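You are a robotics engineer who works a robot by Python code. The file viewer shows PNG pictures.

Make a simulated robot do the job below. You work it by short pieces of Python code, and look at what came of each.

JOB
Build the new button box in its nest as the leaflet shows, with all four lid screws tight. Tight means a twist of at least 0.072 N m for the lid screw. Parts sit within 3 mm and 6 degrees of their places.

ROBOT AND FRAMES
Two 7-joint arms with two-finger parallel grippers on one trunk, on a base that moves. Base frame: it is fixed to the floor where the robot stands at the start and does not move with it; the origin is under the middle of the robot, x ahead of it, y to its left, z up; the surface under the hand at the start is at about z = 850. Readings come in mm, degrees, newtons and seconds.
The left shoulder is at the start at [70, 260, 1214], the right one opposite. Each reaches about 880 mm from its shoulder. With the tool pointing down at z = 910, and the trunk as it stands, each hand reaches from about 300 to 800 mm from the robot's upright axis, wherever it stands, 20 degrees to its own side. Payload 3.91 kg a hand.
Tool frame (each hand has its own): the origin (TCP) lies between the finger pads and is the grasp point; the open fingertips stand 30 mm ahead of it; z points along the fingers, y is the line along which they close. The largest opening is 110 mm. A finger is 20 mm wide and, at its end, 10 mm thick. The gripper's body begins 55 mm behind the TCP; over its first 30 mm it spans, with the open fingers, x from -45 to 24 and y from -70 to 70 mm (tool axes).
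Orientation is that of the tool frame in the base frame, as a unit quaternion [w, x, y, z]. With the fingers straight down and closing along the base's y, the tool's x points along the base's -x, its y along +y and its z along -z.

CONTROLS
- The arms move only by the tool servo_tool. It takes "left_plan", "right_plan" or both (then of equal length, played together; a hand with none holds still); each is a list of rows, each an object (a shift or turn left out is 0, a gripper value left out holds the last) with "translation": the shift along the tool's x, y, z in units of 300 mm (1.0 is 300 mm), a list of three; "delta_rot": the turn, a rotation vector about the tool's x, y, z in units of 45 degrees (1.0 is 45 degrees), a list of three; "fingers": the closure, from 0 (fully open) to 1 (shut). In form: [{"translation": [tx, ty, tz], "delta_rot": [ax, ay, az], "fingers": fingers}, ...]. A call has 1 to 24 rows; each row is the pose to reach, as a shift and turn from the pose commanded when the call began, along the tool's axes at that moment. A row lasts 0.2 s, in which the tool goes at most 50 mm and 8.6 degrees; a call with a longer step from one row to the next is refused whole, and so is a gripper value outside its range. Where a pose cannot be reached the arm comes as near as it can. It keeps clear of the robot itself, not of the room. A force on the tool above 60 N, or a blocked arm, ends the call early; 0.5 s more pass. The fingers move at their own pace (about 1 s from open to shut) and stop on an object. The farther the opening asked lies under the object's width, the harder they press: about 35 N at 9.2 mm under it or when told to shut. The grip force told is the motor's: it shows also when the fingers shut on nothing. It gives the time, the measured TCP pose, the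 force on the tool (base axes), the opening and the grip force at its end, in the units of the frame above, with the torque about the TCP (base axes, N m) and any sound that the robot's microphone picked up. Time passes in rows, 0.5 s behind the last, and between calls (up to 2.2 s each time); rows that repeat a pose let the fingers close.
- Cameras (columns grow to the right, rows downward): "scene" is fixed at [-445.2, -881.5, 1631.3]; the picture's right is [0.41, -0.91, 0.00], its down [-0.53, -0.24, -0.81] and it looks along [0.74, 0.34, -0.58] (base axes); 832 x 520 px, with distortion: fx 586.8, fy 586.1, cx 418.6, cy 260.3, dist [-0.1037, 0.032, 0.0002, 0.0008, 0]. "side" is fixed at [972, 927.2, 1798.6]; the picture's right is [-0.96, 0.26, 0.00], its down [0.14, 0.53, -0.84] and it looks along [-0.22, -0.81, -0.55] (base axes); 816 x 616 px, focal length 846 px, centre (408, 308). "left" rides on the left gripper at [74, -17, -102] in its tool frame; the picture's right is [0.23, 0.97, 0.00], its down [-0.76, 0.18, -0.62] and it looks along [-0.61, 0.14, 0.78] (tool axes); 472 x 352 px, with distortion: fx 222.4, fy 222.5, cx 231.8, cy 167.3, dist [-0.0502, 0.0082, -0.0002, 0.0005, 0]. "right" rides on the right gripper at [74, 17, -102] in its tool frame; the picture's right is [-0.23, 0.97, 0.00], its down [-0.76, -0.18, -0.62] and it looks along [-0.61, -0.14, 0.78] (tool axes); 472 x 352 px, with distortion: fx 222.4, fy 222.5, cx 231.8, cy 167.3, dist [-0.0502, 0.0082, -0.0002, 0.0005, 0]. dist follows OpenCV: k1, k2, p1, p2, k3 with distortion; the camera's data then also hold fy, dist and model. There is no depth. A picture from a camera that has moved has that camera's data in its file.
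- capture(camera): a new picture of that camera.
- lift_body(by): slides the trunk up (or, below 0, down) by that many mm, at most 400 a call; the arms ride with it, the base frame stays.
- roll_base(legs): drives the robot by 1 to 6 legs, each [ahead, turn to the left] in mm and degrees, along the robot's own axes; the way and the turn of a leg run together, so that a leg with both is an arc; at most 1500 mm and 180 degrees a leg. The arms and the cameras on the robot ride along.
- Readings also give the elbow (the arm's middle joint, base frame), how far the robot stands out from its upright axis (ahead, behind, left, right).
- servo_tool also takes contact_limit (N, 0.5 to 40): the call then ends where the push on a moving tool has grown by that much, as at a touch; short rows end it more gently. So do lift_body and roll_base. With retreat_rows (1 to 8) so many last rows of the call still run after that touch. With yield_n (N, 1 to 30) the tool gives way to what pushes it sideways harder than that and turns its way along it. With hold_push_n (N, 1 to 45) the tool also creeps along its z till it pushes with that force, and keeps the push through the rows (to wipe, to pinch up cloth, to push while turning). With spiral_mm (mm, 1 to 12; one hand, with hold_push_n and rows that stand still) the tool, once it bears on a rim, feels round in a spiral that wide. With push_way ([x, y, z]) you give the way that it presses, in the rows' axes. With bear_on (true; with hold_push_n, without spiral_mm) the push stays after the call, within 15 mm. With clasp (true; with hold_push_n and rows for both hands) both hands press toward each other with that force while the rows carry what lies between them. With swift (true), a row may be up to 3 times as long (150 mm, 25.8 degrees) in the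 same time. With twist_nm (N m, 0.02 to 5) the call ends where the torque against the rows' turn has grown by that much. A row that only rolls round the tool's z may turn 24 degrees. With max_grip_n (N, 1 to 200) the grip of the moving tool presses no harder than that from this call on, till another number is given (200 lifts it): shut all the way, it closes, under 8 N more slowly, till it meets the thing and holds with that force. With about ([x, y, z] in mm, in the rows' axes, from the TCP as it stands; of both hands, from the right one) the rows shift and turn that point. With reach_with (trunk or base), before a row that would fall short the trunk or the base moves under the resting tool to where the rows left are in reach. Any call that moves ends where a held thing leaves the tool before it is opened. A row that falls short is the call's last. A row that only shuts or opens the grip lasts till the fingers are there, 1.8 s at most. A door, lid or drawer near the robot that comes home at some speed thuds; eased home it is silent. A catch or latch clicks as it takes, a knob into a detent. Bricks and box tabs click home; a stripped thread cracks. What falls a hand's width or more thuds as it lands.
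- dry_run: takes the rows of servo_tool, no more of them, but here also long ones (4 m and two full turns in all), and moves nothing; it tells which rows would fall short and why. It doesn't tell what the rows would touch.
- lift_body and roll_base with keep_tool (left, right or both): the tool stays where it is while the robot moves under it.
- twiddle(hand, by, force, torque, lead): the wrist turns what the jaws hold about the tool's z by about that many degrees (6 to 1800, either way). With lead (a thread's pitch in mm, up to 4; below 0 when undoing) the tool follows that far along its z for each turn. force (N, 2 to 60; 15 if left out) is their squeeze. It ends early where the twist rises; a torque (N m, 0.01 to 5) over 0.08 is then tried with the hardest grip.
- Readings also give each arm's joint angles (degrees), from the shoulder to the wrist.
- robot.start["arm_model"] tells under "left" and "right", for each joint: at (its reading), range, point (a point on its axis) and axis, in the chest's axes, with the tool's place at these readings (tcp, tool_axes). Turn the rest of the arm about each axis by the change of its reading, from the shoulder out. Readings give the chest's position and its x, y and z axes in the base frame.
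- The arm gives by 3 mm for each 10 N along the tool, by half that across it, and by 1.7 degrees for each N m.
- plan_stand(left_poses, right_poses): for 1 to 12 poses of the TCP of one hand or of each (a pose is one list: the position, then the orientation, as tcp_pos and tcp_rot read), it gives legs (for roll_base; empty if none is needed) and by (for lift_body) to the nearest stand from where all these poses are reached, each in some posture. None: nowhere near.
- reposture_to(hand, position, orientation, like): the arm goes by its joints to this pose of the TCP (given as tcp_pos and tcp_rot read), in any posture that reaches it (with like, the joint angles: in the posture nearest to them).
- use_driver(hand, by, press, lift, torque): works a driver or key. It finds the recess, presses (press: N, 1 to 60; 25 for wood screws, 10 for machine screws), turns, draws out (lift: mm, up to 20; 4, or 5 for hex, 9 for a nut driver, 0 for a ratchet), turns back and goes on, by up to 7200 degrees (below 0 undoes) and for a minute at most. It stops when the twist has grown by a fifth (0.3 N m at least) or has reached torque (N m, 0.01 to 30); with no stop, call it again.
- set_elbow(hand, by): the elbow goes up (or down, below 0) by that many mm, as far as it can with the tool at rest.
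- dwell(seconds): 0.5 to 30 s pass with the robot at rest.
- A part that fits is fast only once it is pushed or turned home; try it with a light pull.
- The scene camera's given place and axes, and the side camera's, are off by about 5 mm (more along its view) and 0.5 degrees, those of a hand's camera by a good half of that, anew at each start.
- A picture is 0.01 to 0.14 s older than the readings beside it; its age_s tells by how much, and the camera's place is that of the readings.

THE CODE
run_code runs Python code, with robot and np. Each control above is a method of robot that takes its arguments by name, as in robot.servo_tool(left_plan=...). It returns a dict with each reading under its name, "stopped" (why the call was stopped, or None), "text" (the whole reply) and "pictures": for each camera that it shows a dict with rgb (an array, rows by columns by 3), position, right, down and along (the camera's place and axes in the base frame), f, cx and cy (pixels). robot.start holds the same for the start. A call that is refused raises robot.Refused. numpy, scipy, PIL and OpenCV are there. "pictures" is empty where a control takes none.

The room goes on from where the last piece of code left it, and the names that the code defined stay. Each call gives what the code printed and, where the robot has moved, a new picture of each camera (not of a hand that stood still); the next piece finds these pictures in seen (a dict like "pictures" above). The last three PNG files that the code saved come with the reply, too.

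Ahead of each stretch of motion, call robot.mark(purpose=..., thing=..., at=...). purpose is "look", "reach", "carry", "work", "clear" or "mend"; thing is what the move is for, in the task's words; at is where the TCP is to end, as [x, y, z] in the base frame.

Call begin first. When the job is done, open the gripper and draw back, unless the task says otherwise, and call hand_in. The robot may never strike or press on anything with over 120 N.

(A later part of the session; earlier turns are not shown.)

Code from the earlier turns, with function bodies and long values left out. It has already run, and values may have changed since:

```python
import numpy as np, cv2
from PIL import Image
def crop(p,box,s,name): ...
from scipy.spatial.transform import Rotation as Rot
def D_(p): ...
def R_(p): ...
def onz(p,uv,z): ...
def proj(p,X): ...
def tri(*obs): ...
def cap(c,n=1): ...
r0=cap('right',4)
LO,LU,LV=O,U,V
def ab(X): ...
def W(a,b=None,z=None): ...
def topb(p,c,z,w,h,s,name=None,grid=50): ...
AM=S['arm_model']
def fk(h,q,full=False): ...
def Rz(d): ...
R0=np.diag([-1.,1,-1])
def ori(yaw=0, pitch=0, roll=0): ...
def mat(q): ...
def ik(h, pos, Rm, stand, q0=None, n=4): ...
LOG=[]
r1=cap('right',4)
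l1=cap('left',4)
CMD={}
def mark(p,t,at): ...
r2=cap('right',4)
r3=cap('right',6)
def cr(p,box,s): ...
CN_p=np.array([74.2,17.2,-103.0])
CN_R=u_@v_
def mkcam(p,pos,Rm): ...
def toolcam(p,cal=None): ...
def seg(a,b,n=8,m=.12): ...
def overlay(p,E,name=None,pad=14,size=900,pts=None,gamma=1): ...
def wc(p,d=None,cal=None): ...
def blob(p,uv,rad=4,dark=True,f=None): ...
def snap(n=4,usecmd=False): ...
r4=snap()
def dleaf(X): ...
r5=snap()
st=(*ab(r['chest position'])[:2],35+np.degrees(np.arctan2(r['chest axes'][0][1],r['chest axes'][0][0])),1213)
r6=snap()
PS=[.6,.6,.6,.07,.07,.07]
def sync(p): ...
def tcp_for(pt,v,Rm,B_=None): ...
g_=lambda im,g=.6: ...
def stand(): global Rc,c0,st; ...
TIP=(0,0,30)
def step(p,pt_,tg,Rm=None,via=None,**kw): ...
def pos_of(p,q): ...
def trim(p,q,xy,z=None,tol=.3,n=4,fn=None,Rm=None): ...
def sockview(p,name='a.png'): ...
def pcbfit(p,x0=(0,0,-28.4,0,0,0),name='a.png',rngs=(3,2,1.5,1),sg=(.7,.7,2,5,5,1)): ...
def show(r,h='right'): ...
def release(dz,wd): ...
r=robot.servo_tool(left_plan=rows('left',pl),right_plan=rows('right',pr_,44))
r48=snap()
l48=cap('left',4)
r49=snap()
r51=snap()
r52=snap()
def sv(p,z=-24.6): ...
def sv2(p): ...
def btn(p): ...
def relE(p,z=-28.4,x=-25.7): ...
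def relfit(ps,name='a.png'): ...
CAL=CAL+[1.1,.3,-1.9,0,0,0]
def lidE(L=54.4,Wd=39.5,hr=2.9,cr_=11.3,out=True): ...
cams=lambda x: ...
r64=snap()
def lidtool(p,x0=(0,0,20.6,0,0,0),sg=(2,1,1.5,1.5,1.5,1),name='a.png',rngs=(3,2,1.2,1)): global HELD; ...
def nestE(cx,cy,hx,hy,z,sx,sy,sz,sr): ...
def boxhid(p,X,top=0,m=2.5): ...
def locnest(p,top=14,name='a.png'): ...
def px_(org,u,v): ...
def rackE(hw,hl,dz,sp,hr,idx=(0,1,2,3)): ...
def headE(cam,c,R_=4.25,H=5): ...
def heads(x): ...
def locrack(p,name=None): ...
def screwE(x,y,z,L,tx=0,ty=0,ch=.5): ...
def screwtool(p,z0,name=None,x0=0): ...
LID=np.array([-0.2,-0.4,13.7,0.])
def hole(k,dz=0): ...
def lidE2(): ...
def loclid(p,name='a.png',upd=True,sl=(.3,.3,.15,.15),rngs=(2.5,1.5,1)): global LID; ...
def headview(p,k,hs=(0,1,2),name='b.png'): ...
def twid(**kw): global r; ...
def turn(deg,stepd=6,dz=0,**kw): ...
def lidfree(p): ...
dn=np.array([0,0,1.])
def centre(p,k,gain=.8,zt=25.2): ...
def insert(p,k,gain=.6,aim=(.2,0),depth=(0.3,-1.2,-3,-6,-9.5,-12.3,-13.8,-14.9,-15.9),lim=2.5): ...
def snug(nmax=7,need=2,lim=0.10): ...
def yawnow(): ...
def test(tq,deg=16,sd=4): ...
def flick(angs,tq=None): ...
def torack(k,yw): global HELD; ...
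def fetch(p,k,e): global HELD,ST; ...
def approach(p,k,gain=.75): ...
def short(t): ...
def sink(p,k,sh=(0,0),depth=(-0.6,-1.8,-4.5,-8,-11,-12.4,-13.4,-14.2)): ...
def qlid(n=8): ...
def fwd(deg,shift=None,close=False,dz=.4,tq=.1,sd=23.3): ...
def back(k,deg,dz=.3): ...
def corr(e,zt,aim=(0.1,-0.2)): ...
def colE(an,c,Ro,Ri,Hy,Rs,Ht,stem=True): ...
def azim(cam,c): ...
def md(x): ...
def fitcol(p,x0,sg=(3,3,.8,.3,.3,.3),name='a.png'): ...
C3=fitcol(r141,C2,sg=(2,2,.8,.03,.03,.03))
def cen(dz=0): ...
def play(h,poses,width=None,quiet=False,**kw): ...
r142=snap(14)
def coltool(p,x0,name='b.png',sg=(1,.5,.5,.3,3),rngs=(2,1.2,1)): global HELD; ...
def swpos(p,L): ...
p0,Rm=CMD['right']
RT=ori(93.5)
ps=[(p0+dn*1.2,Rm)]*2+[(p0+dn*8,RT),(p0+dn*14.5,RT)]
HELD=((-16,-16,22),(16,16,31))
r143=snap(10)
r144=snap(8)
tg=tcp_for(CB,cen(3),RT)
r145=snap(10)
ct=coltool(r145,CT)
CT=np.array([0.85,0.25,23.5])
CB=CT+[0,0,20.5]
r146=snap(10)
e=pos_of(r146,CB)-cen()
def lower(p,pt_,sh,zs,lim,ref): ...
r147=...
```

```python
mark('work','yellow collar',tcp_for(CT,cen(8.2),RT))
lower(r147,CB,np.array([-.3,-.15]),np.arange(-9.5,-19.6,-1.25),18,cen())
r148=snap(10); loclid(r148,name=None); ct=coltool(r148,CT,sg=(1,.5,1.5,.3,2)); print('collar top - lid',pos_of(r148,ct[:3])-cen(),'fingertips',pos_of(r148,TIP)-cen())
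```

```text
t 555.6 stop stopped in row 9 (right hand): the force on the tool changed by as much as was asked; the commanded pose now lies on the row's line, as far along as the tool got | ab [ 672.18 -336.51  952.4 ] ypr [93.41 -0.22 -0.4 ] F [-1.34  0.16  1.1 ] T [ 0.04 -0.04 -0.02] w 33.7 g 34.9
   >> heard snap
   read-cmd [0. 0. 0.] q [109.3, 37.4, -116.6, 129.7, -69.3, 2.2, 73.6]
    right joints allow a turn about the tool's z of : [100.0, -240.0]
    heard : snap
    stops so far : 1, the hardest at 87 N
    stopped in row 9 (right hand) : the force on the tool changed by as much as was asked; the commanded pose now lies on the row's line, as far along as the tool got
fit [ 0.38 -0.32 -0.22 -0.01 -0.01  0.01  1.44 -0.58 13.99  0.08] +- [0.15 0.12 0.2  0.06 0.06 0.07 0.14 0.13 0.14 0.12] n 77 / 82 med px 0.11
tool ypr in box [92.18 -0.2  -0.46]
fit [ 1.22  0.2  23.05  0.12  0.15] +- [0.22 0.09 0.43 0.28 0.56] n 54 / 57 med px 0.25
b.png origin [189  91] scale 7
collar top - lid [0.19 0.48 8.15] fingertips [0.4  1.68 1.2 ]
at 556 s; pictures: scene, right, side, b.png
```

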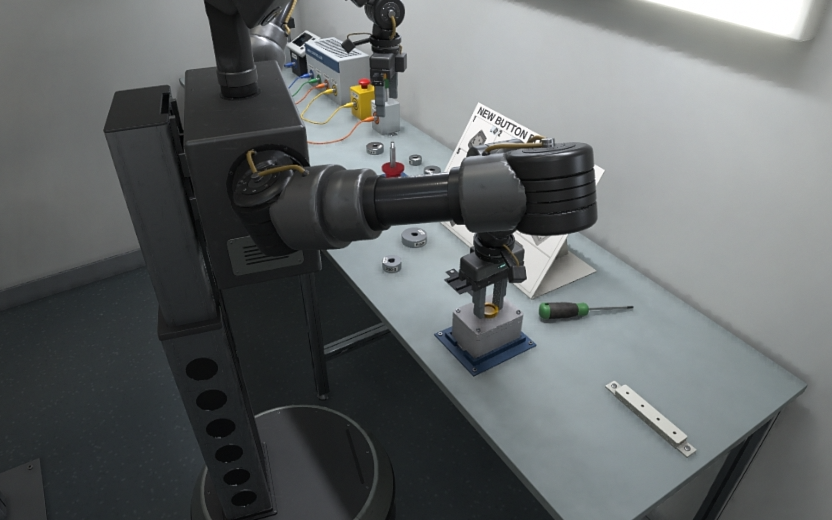

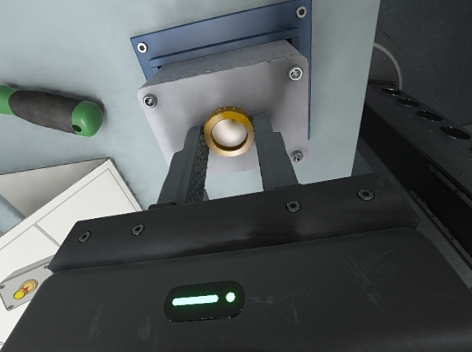

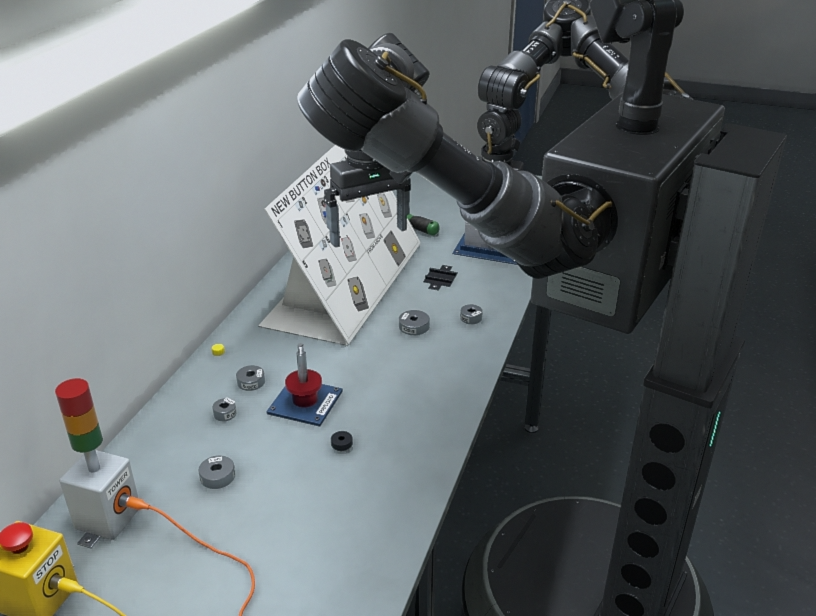

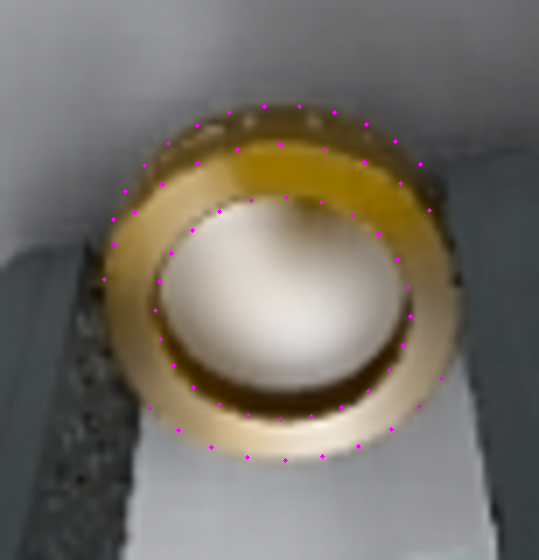

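```python
print(ab(LO),ab(LU),ab(LV))
far=[(l['t'],ab(l['right_tcp_pos']),Rot.from_matrix(Rz(35)@mat(l['right_tcp_rot'])@R0).as_euler('ZYX',degrees=True)*[1,-1,1],l['right_gripper_width'],ab(l['chest position']),l['robot x, y, heading'][2]+35) for l in LOG if ab(l['right_tcp_pos'])[0]>940]
for f in far: print(f)
print(AM['right'])
ims=[]
for nm in ['r4','r5','r6','r17','r18','r19','r62','l1','l48']:
    p=globals()[nm]; c=wc(p) if 'pose' in p else p; X=W(1047,229,857); uv=proj(c,X); print(nm,uv,np.linalg.norm(X-np.array(c['position'])).round(),ab(c['position']))
```

```text
[888.97 -82.01 994.9 ] [ 0.   -1.    0.01] [-0.49 -0.   -0.87]
(18.3, array([986.89, 461.64, 946.1 ]), array([113.14,   0.02,  -0.16]), 46.1, array([ 300.84,   99.32, 1213.5 ]), 86.2)
(19.5, array([988.56, 468.67, 885.8 ]), array([113.14,   0.02,  -0.16]), 46.1, array([ 300.89,   99.59, 1213.5 ]), 86.2)
(20.8, array([988.81, 467.26, 886.8 ]), array([113.14,   0.02,  -0.16]), 23.5, array([ 300.81,   99.54, 1213.5 ]), 86.2)
(145.7, array([ 998.72, -561.75,  922.4 ]), array([53.3, -0. ,  0. ]), 44.1, array([ 429.51, -101.01, 1214.6 ]), -14.200000000000003)
(146.9, array([1003.65, -560.25,  885.5 ]), array([53.42, -0.  ,  0.  ]), 44.1, array([ 430.65, -102.29, 1213.4 ]), -14.200000000000003)
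(148.8, array([1002.9 , -558.82,  884.6 ]), array([53.42, -0.11,  0.02]), 24.9, array([ 430.57, -102.34, 1213.4 ]), -14.200000000000003)
{'at': [-17.27, 140.1, 8.92, 121.6, -49.64, 31.36, 145.51], 'range': [[-66.0, 170.0], [-23.0, 147.0], [-147.0, 147.0], [2.0, 144.0], [-84.0, 84.0], [-115.0, 115.0], [-172.0, 172.0]], 'point': [[69.8, -187.8, 0.1], [69.8, -260.1, 0.1], [95.7, -332.9, 83.3], [186.1, -499.1, 271.2], [372.6, -412.6, 159.1], [405.8, -435.4, 92.8], [405.8, -435.4, 37.8]], 'axis': [[0.0, -1.0, 0.0], [-0.955, 0.0, 0.2967], [0.2277, -0.6414, 0.7327], [0.0399, 0.7579, 0.6511], [0.7037, -0.4839, 0.5202], [0.5663, 0.8242, 0.0006], [0.0001, 0.0006, -1.0]], 'slides': [False, False, False, False, False, False, False], 'tcp': [405.9, -435.3, -97.2], 'tool_axes': [[-1.0, 0.0001, -0.0001], [0.0001, 1.0, 0.0006], [0.0001, 0.0006, -1.0]]}
r4 [ 10.4  -38.56] 529.0 [ 733.58  278.54 1280.58]
r5 [-1012405.31 -1871387.76] 669.0 [ 589.15  469.71 1280.93]
r6 [  -92.08 -3833.  ] 256.0 [ 999.34  385.14 1054.49]
r17 [-10000. -10000.] 483.0 [594.24 328.74 991.22]
r18 [ 3.99 93.84] 478.0 [ 688.76  226.8  1172.88]
r19 [606.93 241.99] 719.0 [ 615.77 -319.58 1031.56]
r62 [-86.    -3.01] 430.0 [ 730.59  139.37 1133.34]
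l1 [ 79.89 118.17] 543.0 [ 782.39  477.89 1260.5 ]
l48 [392.98  49.97] 495.0 [ 818.4    60.33 1262.1 ]
at 556 s; pictures: none, as the robot has not moved
```

```python
ims=[g_(cr(p,(0,0,472,352),1.5),.6) for p in (r49,r51,r6,r1)]
Image.fromarray(np.vstack([np.hstack(ims[:2]),np.hstack(ims[2:])])).save('a.png')
yel=lambda g:g[...,0]+g[...,1]-2*g[...,2]
d_=cap('side',10)
obs=[]
for c in (l1,l48,d_):
    u=blob(c,proj(c,W(1047,229,857)),16,dark=False,f=yel); obs.append((c,u)); print(u,ab(onz(c,u,857)))
X,e=tri(*obs[:2]); print(ab(X),e)
topb(l48,(1030,200),851,300,200,4,'b.png',grid=20);
```

```text
[ 80.91 117.94] [1045.96  231.16  857.  ]
[397.82  44.35] [1043.12  238.14  857.  ]
[217.67 348.87] [1042.77  216.98  857.  ]
[1040.46  235.48  863.71] [0.94, 0.94]
at 556 s; pictures: a.png, b.png
```

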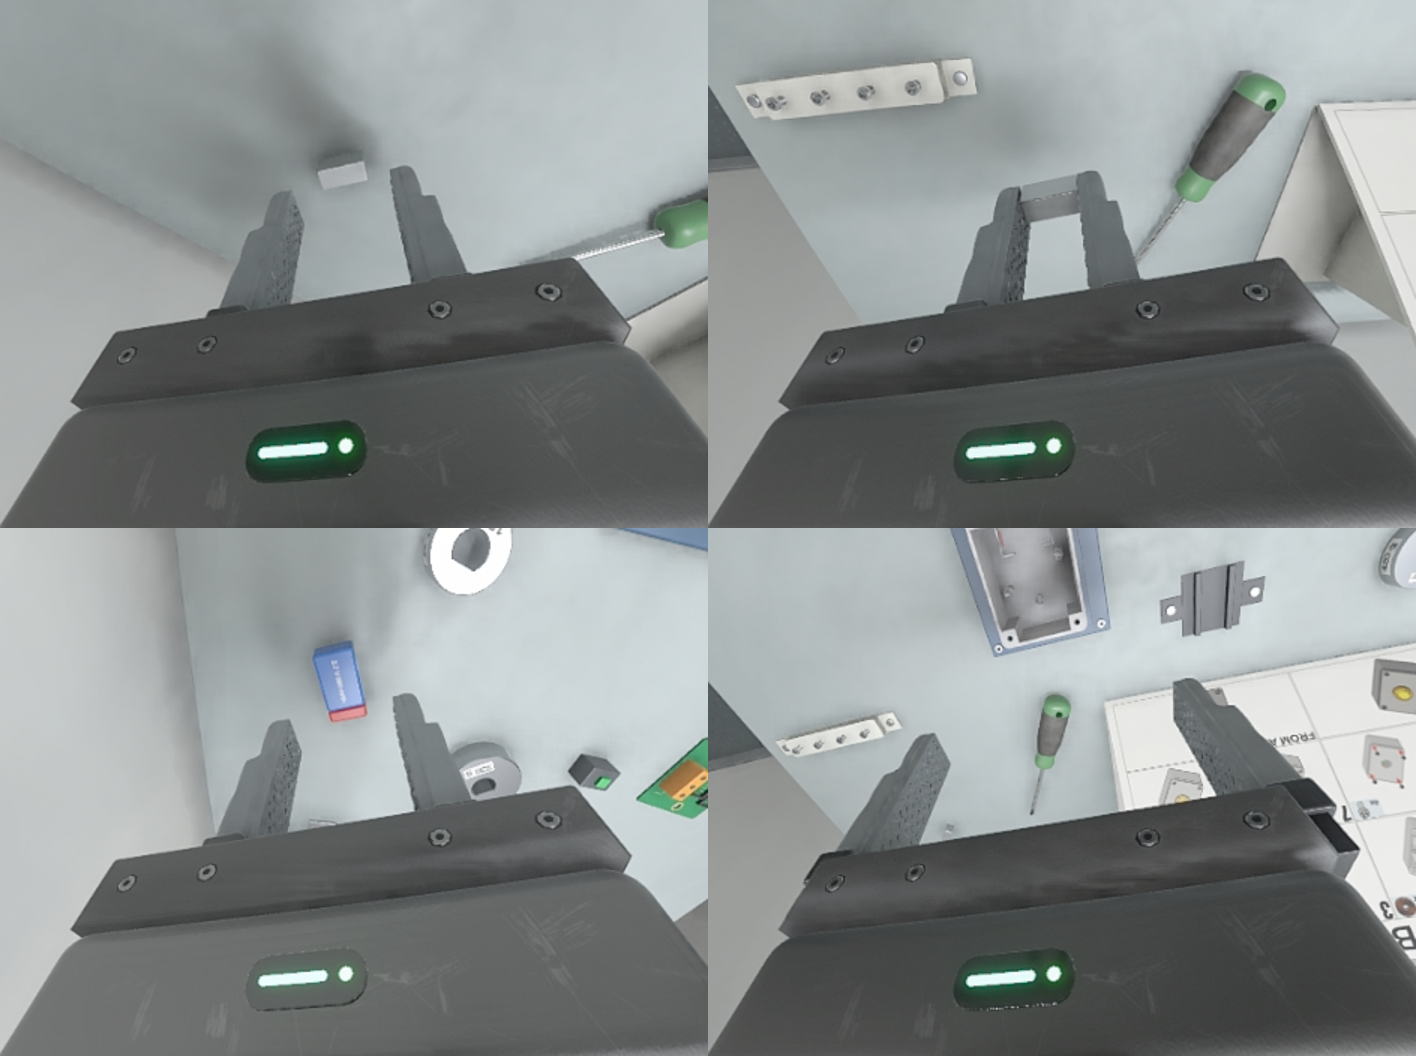

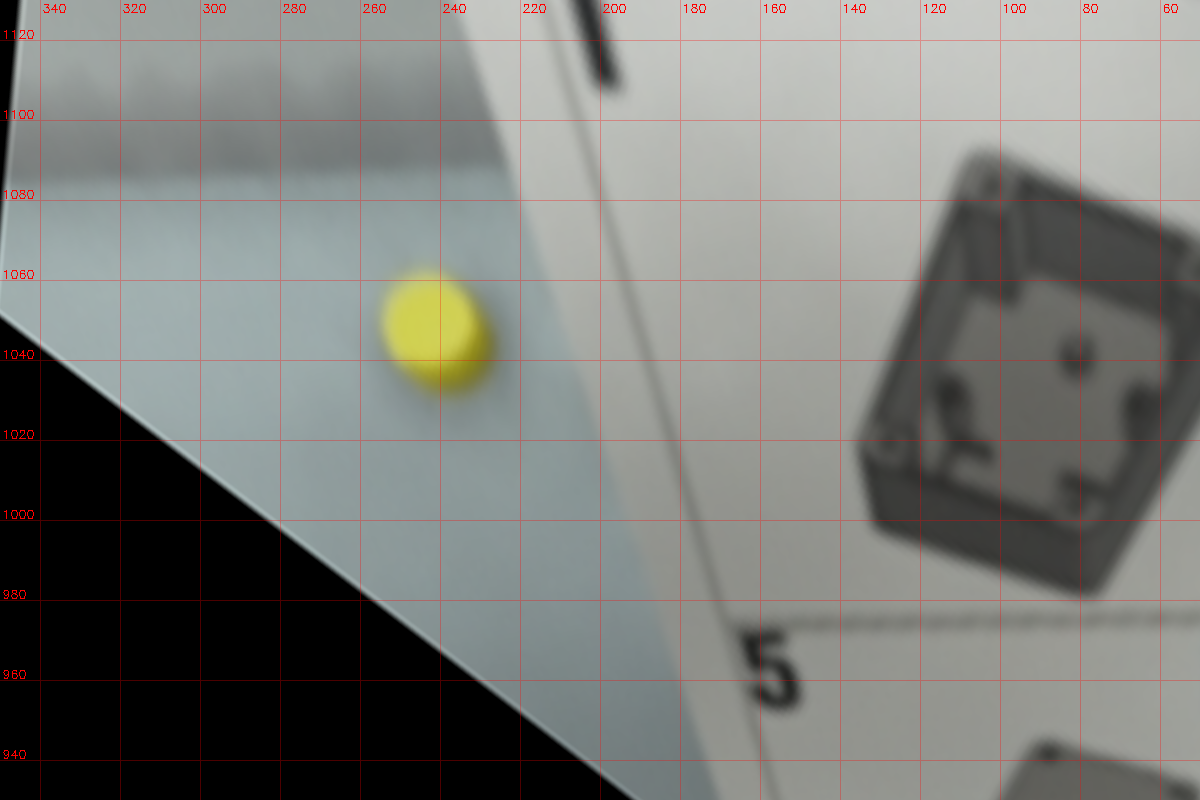

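```python
ims=[]
for p in (r1,r51,r52,r48):
    c=wc(p) if 'pose' in p else p
    ims.append(g_(topb(c,(1100,-1800),0,1600,500,.6,grid=100),.5))
Image.fromarray(np.vstack(ims)).save('a.png')
s_=cap('scene',8)
Image.fromarray(np.vstack([g_(topb(c,(1080,-100),851,1500,200,.8,grid=50),.9) for c in (s_,d_,wc(r51),wc(r6),l1)])).save('b.png')
```

```text
at 556 s; pictures: a.png, b.png
```

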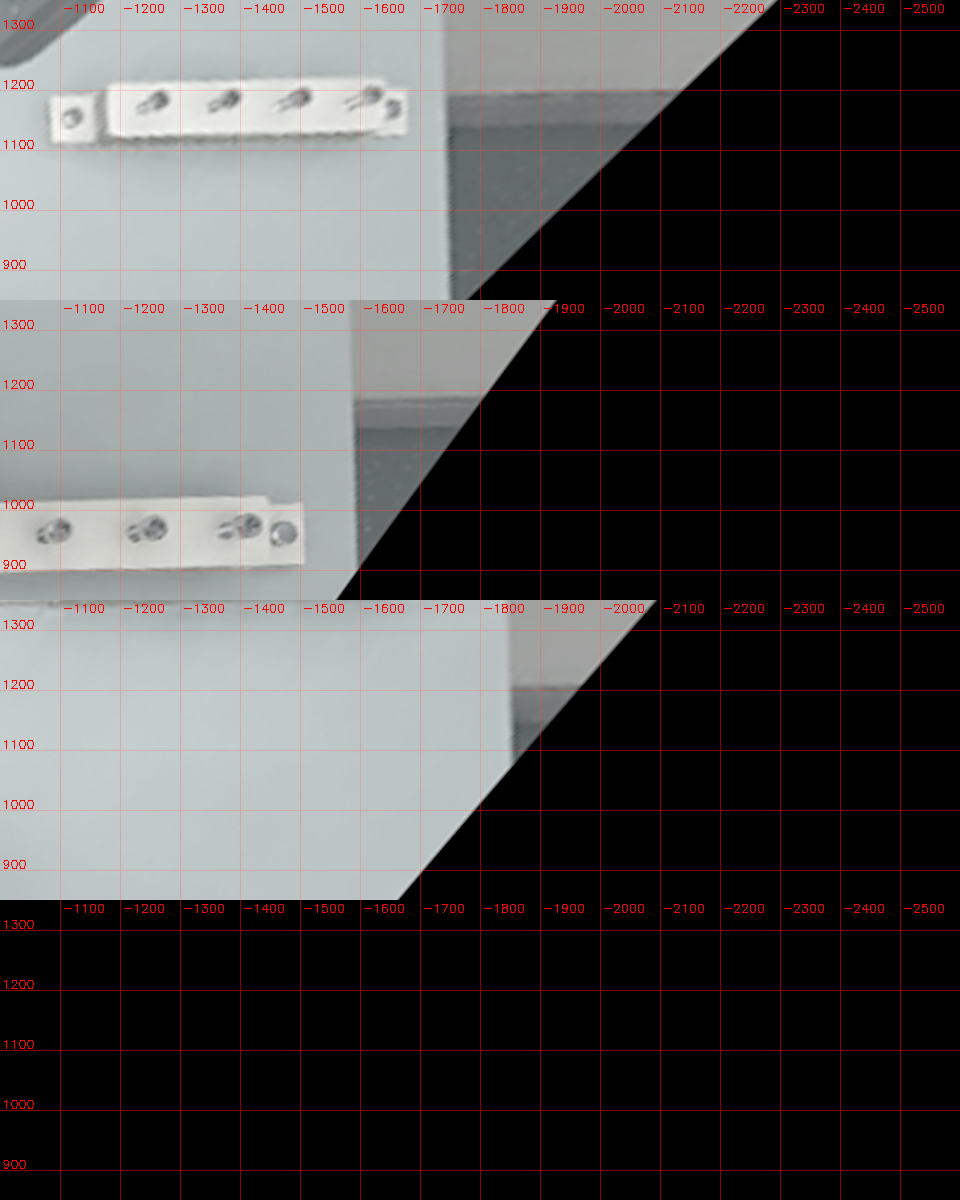

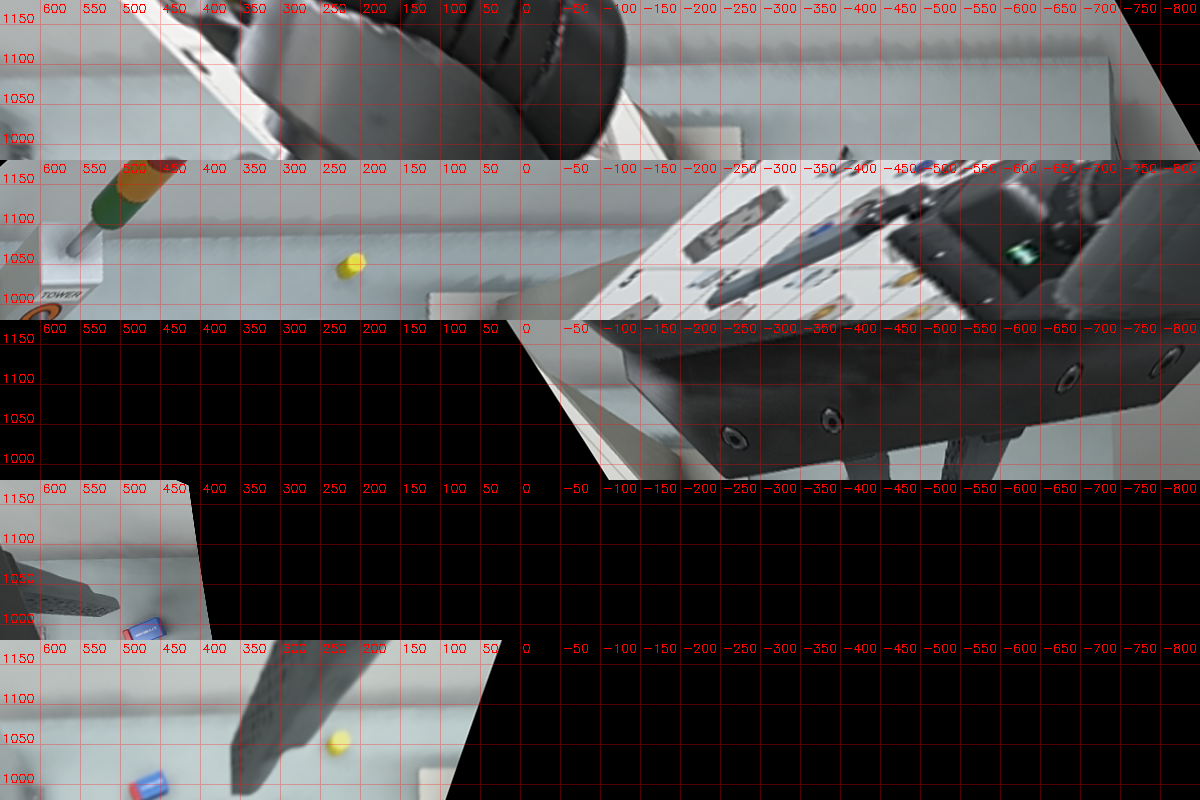

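```python
print('leg',ab(onz(s_,(322,397),0)))
print('leaflet corners',[ab(tri((s_,u),(d_,v))[0]).round() for u,v in [((478,102),(265,207))]], [ab(LO+a_*LU+b_*LV).round() for a_,b_ in [(-215,-150),(215,-150)]])
CAPP=np.array([1043,234,863.])
def dwall(X): v=ab(X); return 1107-0.0227*(v[1]-234)-v[0]
def clear(q,st_):
    Rc_=Rz(-35+st_[2]); c_=W(st_[0],st_[1],st_[3]); a_,b_,pts=fk('right',q,True); P=pts@Rc_.T+c_; T=Rc_@a_+c_; Rt=Rc_@b_
    sph=[(P[1]+(P[3]-P[1])*t,60) for t in np.linspace(0,1,8)]+[(P[3],85)]+[(P[3]+(P[4]-P[3])*t,50) for t in np.linspace(0,1,14)]+[(P[4],55),(P[5],55),(P[6],50)]
    sph+=[(T+Rt@np.array(k),0) for k in [(x_,y_,z_) for x_ in (-45,24) for y_ in (-70,70) for z_ in (-55,-110)]+[(x_,y_,30) for x_ in (-10,10) for y_ in (-35,35)]]+[(T+Rt@np.array([80,17,-108]),32)]
    return min(dleaf(c)-rad for c,rad in sph),min(dwall(c)-rad for c,rad in sph),ab(P[3]),ab(P[4])
q0=np.array([96,35,-121,60,-67,15,150.])
for hd,d,dz in [(40,0,0),(50,0,0),(60,0,0),(50,0,80),(60,0,100),(60,0,160),(60,120,0),(70,120,0),(45,150,0),(70,200,0)]:
    st_=(317+d*np.cos(np.radians(hd)),-3+d*np.sin(np.radians(hd)),hd,1212+dz)
    for pit,rol in ((10,0),(18,0)):
        Rm=ori(6,pit,rol); tp=W(CAPP-[0,0,4])-Rm@TIP; er,q=ik('right',tp,Rm,st_,q0,1); cl=clear(q,st_); print(hd,d,dz,pit,er,q,'leaf %.0f wall %.0f'%cl[:2],cl[2].round(),cl[3].round())
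```

```text
leg [566.6  429.46  -0.  ]
leaflet corners [array([ 962.,  126., 1125.])] [array([ 963.,  133., 1124.]), array([ 963., -297., 1126.])]
40 0 0 10 0.0 [  87.   14. -103.   38.  -75.    0.  150.] leaf 9 wall 28 [ 864.   35. 1186.] [ 994.  226. 1147.]
40 0 0 18 0.0 [ 86.  19. -97.  53. -74. -15. 158.] leaf 7 wall 40 [ 879.    6. 1183.] [ 972.  218. 1148.]
50 0 0 10 0.0 [  90.   34. -106.   63.  -73.   -2.  164.] leaf 8 wall 31 [ 917.   16. 1204.] [ 994.  231. 1151.]
50 0 0 18 0.0 [  87.   37. -100.   72.  -75.  -16.  169.] leaf -2 wall 43 [ 923.   -3. 1190.] [ 973.  221. 1143.]
60 0 0 10 0.0 [  90.   53. -103.   77.  -75.   -7.  169.] leaf 7 wall 25 [ 949.    3. 1205.] [1005.  225. 1156.]
60 0 0 18 8.7 [ 79.  54. -86.  82. -81. -23. 169.] leaf -28 wall 37 [ 948.   -6. 1167.] [ 987.  223. 1141.]
50 0 80 10 0.0 [ 76.  32. -90.  53. -72. -14. 153.] leaf 12 wall 31 [ 905.   22. 1211.] [1006.  226. 1156.]
50 0 80 18 0.0 [ 71.  35. -82.  62. -73. -29. 157.] leaf -5 wall 42 [ 908.   -2. 1190.] [ 989.  213. 1143.]
60 0 100 10 0.0 [ 70.  50. -87.  67. -70. -16. 159.] leaf 14 wall 28 [ 937.   10. 1222.] [1014.  220. 1153.]
60 0 100 18 0.0 [ 65.  51. -80.  74. -71. -30. 162.] leaf 0 wall 39 [ 935.   -3. 1206.] [ 992.  216. 1146.]
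60 0 160 10 0.0 [ 60.  45. -77.  57. -65. -21. 149.] leaf 18 wall 30 [ 917.   24. 1234.] [1014.  221. 1153.]
60 0 160 18 0.0 [ 56.  47. -74.  66. -63. -32. 153.] leaf 4 wall 45 [ 918.    4. 1223.] [ 990.  212. 1143.]
60 120 0 10 33.4 [ 72.  71. -79. 101. -81. -15. 169.] leaf -21 wall -1 [1012.  -16. 1171.] [1044.  215. 1148.]
60 120 0 18 46.9 [ 58.  72. -64. 106. -81. -26. 169.] leaf -43 wall 2 [1006.  -33. 1148.] [1028.  200. 1135.]
70 120 0 10 18.5 [  3.  85. -11. 107. -81. -16. 169.] leaf -26 wall 13 [ 991.  -12. 1175.] [1030.  217. 1146.]
70 120 0 18 34.9 [ 132.   94. -144.  114.  -74.  -23.  169.] leaf -14 wall 18 [ 986.  -33. 1188.] [1009.  196. 1144.]
45 150 0 10 48.7 [ 80.  47. -88.  93. -81. -14. 169.] leaf -11 wall -14 [1033.  -17. 1165.] [1059.  215. 1141.]
45 150 0 18 63.3 [ 74.  49. -81.  98. -81. -25. 169.] leaf -26 wall -13 [1029.  -34. 1142.] [1046.  199. 1129.]
70 200 0 10 15.2 [ 110.  103. -119.  119.  -81.  -17.  169.] leaf -23 wall 17 [ 989.  -14. 1178.] [1029.  215. 1149.]
70 200 0 18 25.4 [ 117.  107. -125.  124.  -81.  -28.  169.] leaf -46 wall 23 [ 977.  -30. 1157.] [1009.  202. 1138.]
at 556 s; pictures: none, as the robot has not moved
```

```python
print(CN_p,CN_R,CAL)
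def clearh(h,q,st_):
    Rc_=Rz(-35+st_[2]); c_=W(st_[0],st_[1],st_[3]); a_,b_,pts=fk(h,q,True); P=pts@Rc_.T+c_; T=Rc_@a_+c_; Rt=Rc_@b_
    sph=[(P[1]+(P[3]-P[1])*t,60) for t in np.linspace(0,1,8)]+[(P[3],85)]+[(P[3]+(P[4]-P[3])*t,50) for t in np.linspace(0,1,14)]+[(P[4],55),(P[5],55),(P[6],50)]
    sph+=[(T+Rt@np.array(k),0) for k in [(x_,y_,z_) for x_ in (-45,24) for y_ in (-70,70) for z_ in (-55,-110)]+[(x_,y_,30) for x_ in (-10,10) for y_ in (-35,35)]]+[(T+Rt@np.array([80,-17 if h=='left' else 17,-108]),32)]
    return min(dleaf(c)-rad for c,rad in sph),min(dwall(c)-rad for c,rad in sph),ab(P[3]),ab(P[4])
ql=np.array(r['left_joint angles']); print(ql,Rot.from_matrix(Rz(35)@mat(r['left_tcp_rot'])@R0).as_euler('ZYX',degrees=True)); stand()
for yw,pit in ((0,10),(-8,10),(-15,10),(-15,13),(-25,15)):
    Rm=ori(yw,pit); tp=W(CAPP-[0,0,4])-Rm@TIP; er,q=ik('left',tp,Rm,st,[95,20,-115,60,-68,10,140],1); cl=clearh('left',q,st); print(yw,pit,er,q,'leaf %.0f wall %.0f'%cl[:2],cl[2].round(),cl[3].round())
for hd in (-30,-36,-42):
    for yw in (-40,-60,-88):
        print(hd,yw,ik('left',W(672,-337,965),ori(yw,10),(317,-3,hd,1212),[105,10,-115,100,-68,0,140],1))
pl=cap('left',12); pr_=cap('right',12)
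Image.fromarray(np.vstack([g_(cr(p,(0,80,472,290),2.6),.55) for p in (pl,r64)])).save('a.png')
```

```text
[  74.2   17.2 -103. ] [[-0.23  0.97 -0.  ]
 [-0.76 -0.18 -0.62]
 [-0.61 -0.14  0.78]] [ 1.36  1.7  -5.08  0.23 -0.01  0.03]
[ 146.2   41.3 -118.9  132.4  -70.9   37.   146.8] [-41.93  -0.13   0.39]
0 10 0.0 [  92.   35. -108.   65.  -67.    1.  134.] leaf 53 wall 28 [ 801.  356. 1211.] [ 992.  232. 1158.]
-8 10 0.0 [  92.   36. -109.   66.  -66.    3.  126.] leaf 58 wall 24 [ 798.  363. 1211.] [ 989.  240. 1153.]
-15 10 0.0 [  92.   36. -109.   66.  -65.    4.  118.] leaf 58 wall 15 [ 798.  363. 1211.] [ 989.  240. 1153.]
-15 13 0.0 [  91.   39. -106.   70.  -64.   -1.  119.] leaf 64 wall 18 [ 791.  381. 1206.] [ 979.  252. 1153.]
-25 15 0.0 [  89.   41. -104.   72.  -62.   -1.  108.] leaf 70 wall 16 [ 786.  393. 1197.] [ 973.  263. 1142.]
-30 -40 (23.0, array([ 97., -17., -97.,  74., -81.,   1., 169.]))
-30 -60 (0.0, array([ 104.,  -14., -106.,   86.,  -68.,    6.,  162.]))
-30 -88 (0.0, array([ 104.,  -12., -107.,   87.,  -63.,    8.,  133.]))
-36 -40 (43.3, array([ 97., -10., -98.,  78., -81.,   2., 169.]))
-36 -60 (0.0, array([ 105.,   -8., -108.,   94.,  -67.,    4.,  168.]))
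-36 -88 (0.0, array([ 105.,   -5., -108.,   94.,  -63.,    6.,  139.]))
-42 -40 (63.2, array([ 96.,  -2., -98.,  82., -81.,   2., 169.]))
-42 -60 (2.6, array([ 97.,   1., -96.,  98., -81.,  -4., 169.]))
-42 -88 (0.0, array([ 106.,    2., -110.,  102.,  -62.,    4.,  144.]))
at 556 s; pictures: a.png
```

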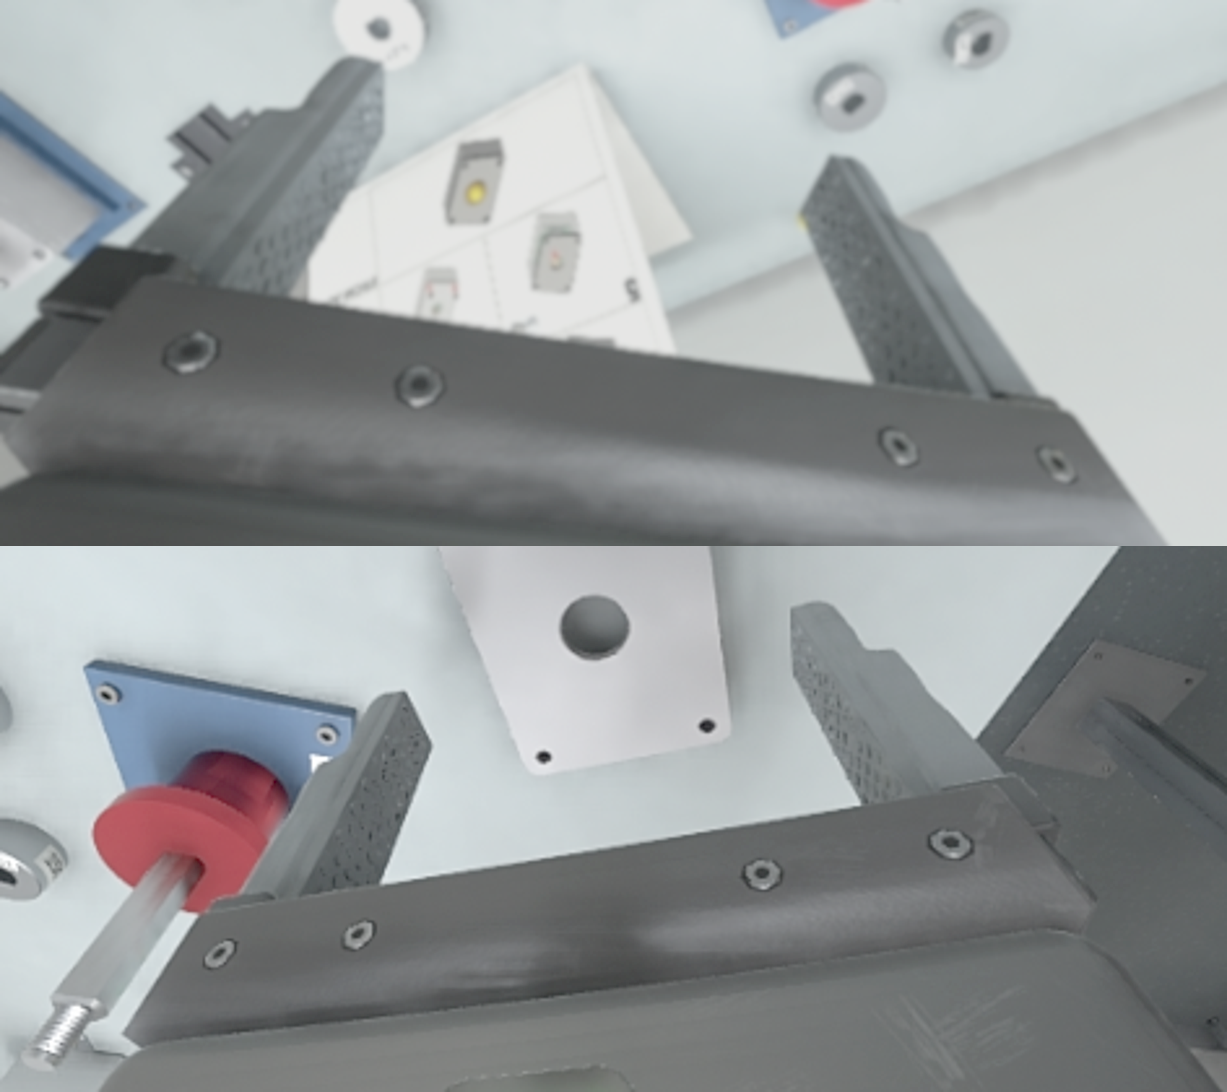

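```python
print(CN_p,CN_R,CAL,TIP,C3,CAPP,HELD,PS)
print(r.keys())
ps_=cap('scene',4);pd_=cap('side',4);pl=cap('left',6)
Image.fromarray(ps_['rgb']).save('a.png');Image.fromarray(pd_['rgb']).save('b.png');crop(pl,(0,0,472,352),2.5,'c.png')
```

```text
[  74.2   17.2 -103. ] [[-0.23  0.97 -0.  ]
 [-0.76 -0.18 -0.62]
 [-0.61 -0.14  0.78]] [ 1.36  1.7  -5.08  0.23 -0.01  0.03] (0, 0, 30) [581.08 525.73 870.82  17.74  12.33   8.04] [1043.  234.  863.] ((-16, -16, 22), (16, 16, 31)) [0.6, 0.6, 0.6, 0.07, 0.07, 0.07]
dict_keys(['stopped', 'text', 't', 'left_tcp_pos', 'left_tcp_rot', 'left_contact_force', 'left_torque', 'left_gripper_width', 'left_finger_force', 'left_joint angles', 'left_elbow', 'right_tcp_pos', 'right_tcp_rot', 'right_contact_force', 'right_torque', 'right_gripper_width', 'right_finger_force', 'right_joint angles', 'right_elbow', "right joints allow a turn about the tool's z of", 'trunk travel left (down, up)', 'robot x, y, heading', 'stands out', 'chest position', 'chest axes', 'heard', 'stops so far', 'stopped in row 9 (right hand)', 'pictures'])
at 556 s; pictures: a.png, b.png, c.png
```

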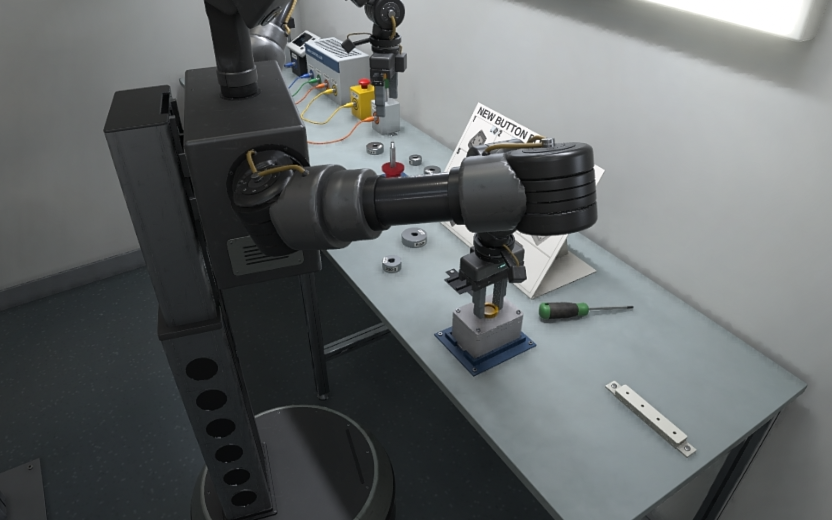

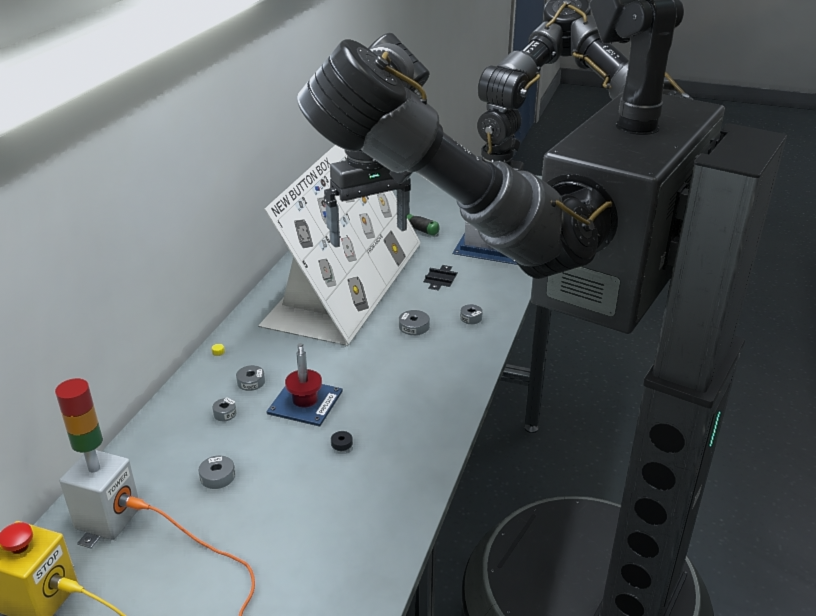

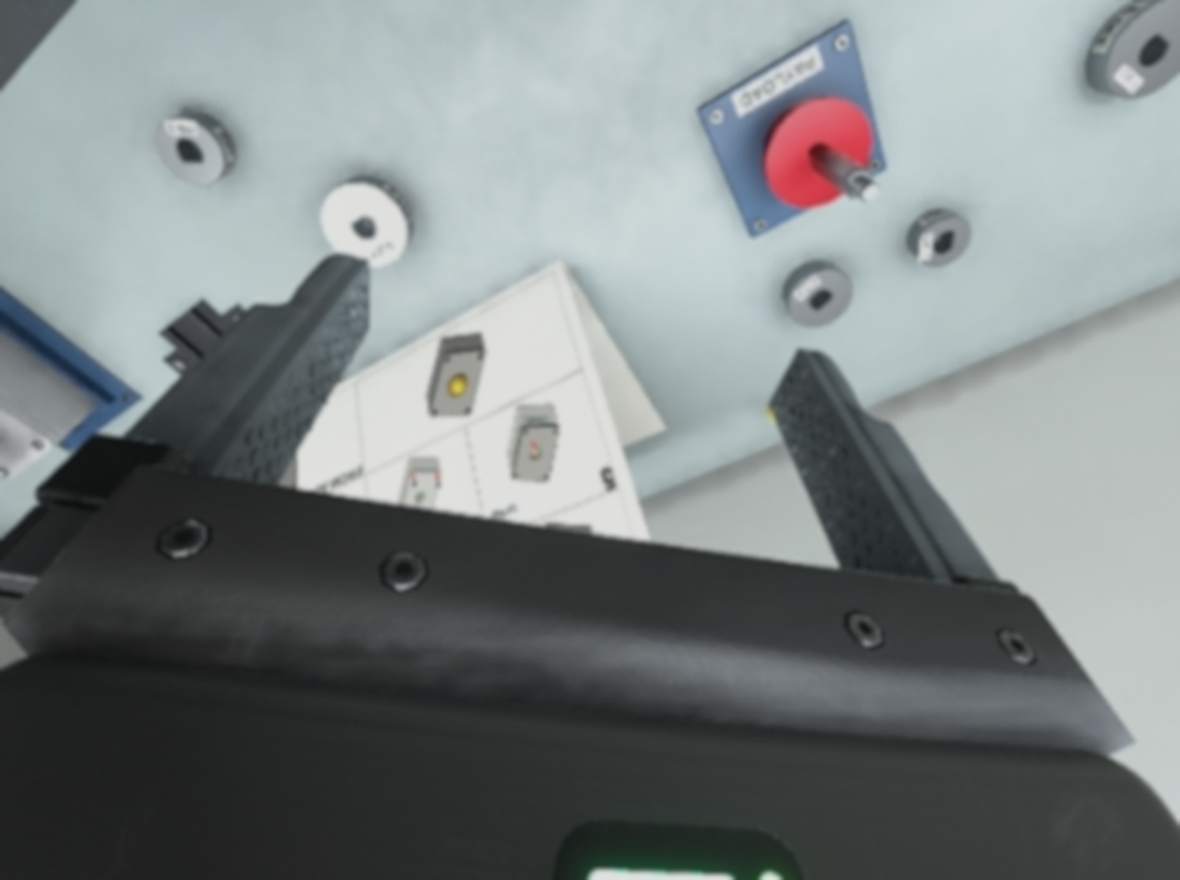

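```python
pl=cap('left',12)
Rl_=mat(r['left_tcp_rot']); pl_pos=np.array(r['left_tcp_pos'])
print('left cam in tool',Rl_.T@(np.array(pl['position'])-pl_pos)); 
with np.printoptions(precision=5): print(R_(pl)@Rl_); print(CN_R)
My=np.diag([1,-1,1.])
CL_p=CN_p*[1,-1,1]; CL_R=np.diag([-1,1,1.])@CN_R@My
with np.printoptions(precision=5): print(CL_R)
print({k:v for k,v in pl.items() if k!='rgb'})
print({k:v for k,v in r64.items() if k not in('rgb','pose','cmd')})
Image.fromarray(np.hstack([g_(cr(pl,(60,90,170,200),7),.7),g_(cr(pl,(295,130,405,240),7),.7)])).save('a.png')
wide=[(k,v['w']) for k,v in globals().items() if isinstance(v,dict) and 'w' in v and 'rgb' in v]
print(wide)
```

```text
left cam in tool [  74.61  -17.85 -102.69]
[[ 0.22591  0.97414  0.0031 ]
 [-0.7623   0.17876 -0.62205]
 [-0.60652  0.13817  0.78297]]
[[-0.22737  0.97381 -0.00054]
 [-0.76133 -0.17811 -0.62342]
 [-0.60719 -0.14134  0.78189]]
[[ 0.22737  0.97381  0.00054]
 [-0.76133  0.17811 -0.62342]
 [-0.60719  0.14134  0.78189]]
{'position': array([ 687.1, -206.9, 1261. ]), 'right': array([0.9 , 0.44, 0.  ]), 'down': array([ 0.34, -0.7 ,  0.62]), 'along': array([ 0.28, -0.56, -0.78]), 'f': 222.4, 'cx': 231.8, 'cy': 167.3, 'fy': 222.5, 'dist': array([-0.05,  0.01, -0.  ,  0.  ,  0.  ]), 'model': 'radial', 'age_s': 0.037}
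{'position': array([ 656.5, -310.5, 1038.9]), 'right': array([-0.94,  0.34, -0.  ]), 'down': array([0.27, 0.73, 0.62]), 'along': array([ 0.21,  0.59, -0.78]), 'f': 222.4, 'cx': 231.8, 'cy': 167.3, 'fy': 222.5, 'dist': array([-0.05,  0.01, -0.  ,  0.  ,  0.  ]), 'model': 'radial', 'age_s': 0.02, 'w': 102.4}
[('r0', 110), ('r1', 110), ('c', 44.1), ('r2', 110), ('r3', 110), ('p', 44.1), ('r4', 110.0), ('r5', 110.0), ('r6', 46.1), ('r7', 46.1), ('g7', 23.5), ('r8', 22.7), ('r9', 22.7), ('r10', 22.7), ('r11', 22.7), ('r12', 22.7), ('r13', 22.7), ('r14', 26.4), ('r15', 26.4), ('r16', 51.7), ('r17', 51.7), ('g17', 32.4), ('r18', 32.3), ('r19', 32.3), ('r20', 32.3), ('r21', 32.3), ('r22', 32.3), ('r23', 32.3), ('r24', 32.3), ('r25', 37.0), ('r26', 26.2), ('r27', 26.2), ('r28', 21.1), ('r29', 9.6), ('r30', 9.6), ('r31', 9.6), ('r32', 9.6), ('r33', 9.6), ('r34', 9.6), ('r35', 9.6), ('r36', 9.6), ('r37', 9.6), ('r38', 22.0), ('r39', 33.9), ('r40', 33.9), ('r41', 16.8), ('r42', 16.8), ('r43', 16.8), ('r44', 16.8), ('r45', 16.8), ('r46', 16.8), ('r47', 27.0), ('r48', 44.1), ('r49', 44.1), ('r50', 44.1), ('r51', 24.9), ('r52', 24.9), ('r53', 24.9), ('r54', 24.9), ('r55', 24.9), ('r56', 24.9), ('r57', 24.9), ('r58', 32.2), ('r59', 43.1), ('r60', 43.2), ('r61', 43.1), ('r62', 102.4), ('r63', 102.4), ('r64', 102.4), ('r65', 79.1), ('r66', 79.1), ('r67', 79.1), ('r68', 79.1), ('r69', 79.1), ('r70', 79.1), ('r71', 79.1), ('r72', 79.1), ('r73', 79.1), ('r74', 79.1), ('c48', 44.1), ('c51', 24.9), ('c25', 37.0), ('c1', 110), ('r75', 29.6), ('r76', 20.2), ('r77', 8.1), ('r78', 8.1), ('r78b', 8.1), ('r79', 8.1), ('r80', 8.1), ('r81', 8.1), ('r82', 16.0), ('r83', 14.9), ('r84', 7.6), ('r85', 7.6), ('r86', 7.6), ('r87', 15.8), ('r88', 7.6), ('r89', 7.6), ('r90', 15.9), ('r91', 15.9), ('r92', 7.6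), ('r93', 7.6), ('r94', 7.6), ('r95', 15.8), ('r96', 7.8), ('r97', 15.0), ('r98', 7.3), ('r99', 7.3), ('r100', 7.5), ('r101', 7.5), ('r102', 7.3), ('r103', 19.9), ('r104', 19.9), ('r105', 8.0), ('r106', 8.0), ('r107', 15.7), ('r108', 35.4), ('r109', 15.4), ('r110', 7.4), ('r111', 7.5), ('r112', 7.5), ('r113', 16.3), ('r114', 7.5), ('r115', 7.5), ('r116', 7.1), ('r117', 7.1), ('r118', 7.4), ('r119', 7.6), ('r120', 19.7), ('r121', 19.7), ('r122', 7.9), ('r123', 7.9), ('r124', 7.9), ('r125', 7.9), ('r126', 7.9), ('r127', 7.9), ('r128', 7.4), ('r129', 7.4), ('r130', 20.4), ('r131', 20.4), ('r132', 8.1), ('r133', 8.1), ('r134', 8.1), ('r135', 7.5), ('r136', 7.9), ('r137', 7.5), ('r138', 56.2), ('r139', 56.2), ('r140', 46.5), ('r141', 34.0), ('r142', 34.0), ('r143', 43.1), ('r144', 33.7), ('r145', 33.7), ('r146', 33.7), ('r147', 33.7), ('r148', 33.7)]
at 556 s; pictures: a.png
```

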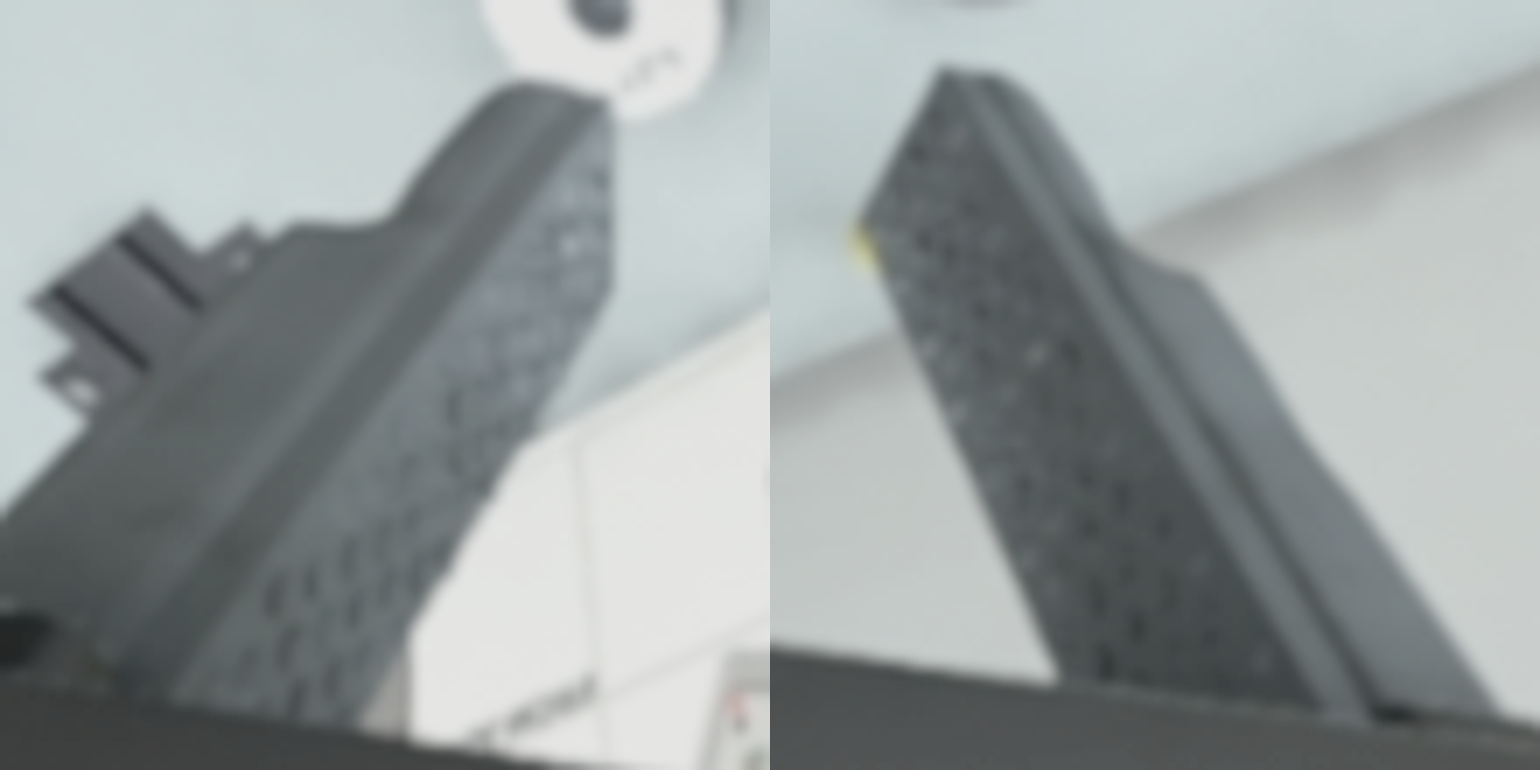

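```python
def toolcamL(p,cal=None):
    cal=CALL if cal is None else cal
    return mkcam(p,CL_p+cal[:3],CL_R@Rot.from_rotvec(np.radians(cal[3:])).as_matrix())
def gripE(w,g):
    xn,xf,zt,dy,bx,bz=g; E=[]
    for s in (1,-1):
        y=s*(w/2+dy); E+=[seg((xf,y,zt),(xn,y,zt),8,.2),seg((xf,y,zt),(xf,y,-5),12,.12),seg((xn,y,zt),(xn,y+s*6,zt),3,.3)]
    E+=[seg((bx,-40,bz),(bx,40,bz),16)]
    return np.vstack(E)
rs_=[r0,r1,r2,r3,r4,r5]
G0=np.array([10,-10,30,0,24,-55.])
Image.fromarray(np.vstack([cv2.resize(overlay(toolcam(p),gripE(109.8,G0),size=1200),(1200,500)) for p in (r0,r4)])).save('a.png')
CALL=np.zeros(6)
overlay(toolcamL(pl),gripE(109.8,G0),'b.png',size=1200);
```

```text
b.png origin [120  86] scale 5
at 556 s; pictures: a.png, b.png
```

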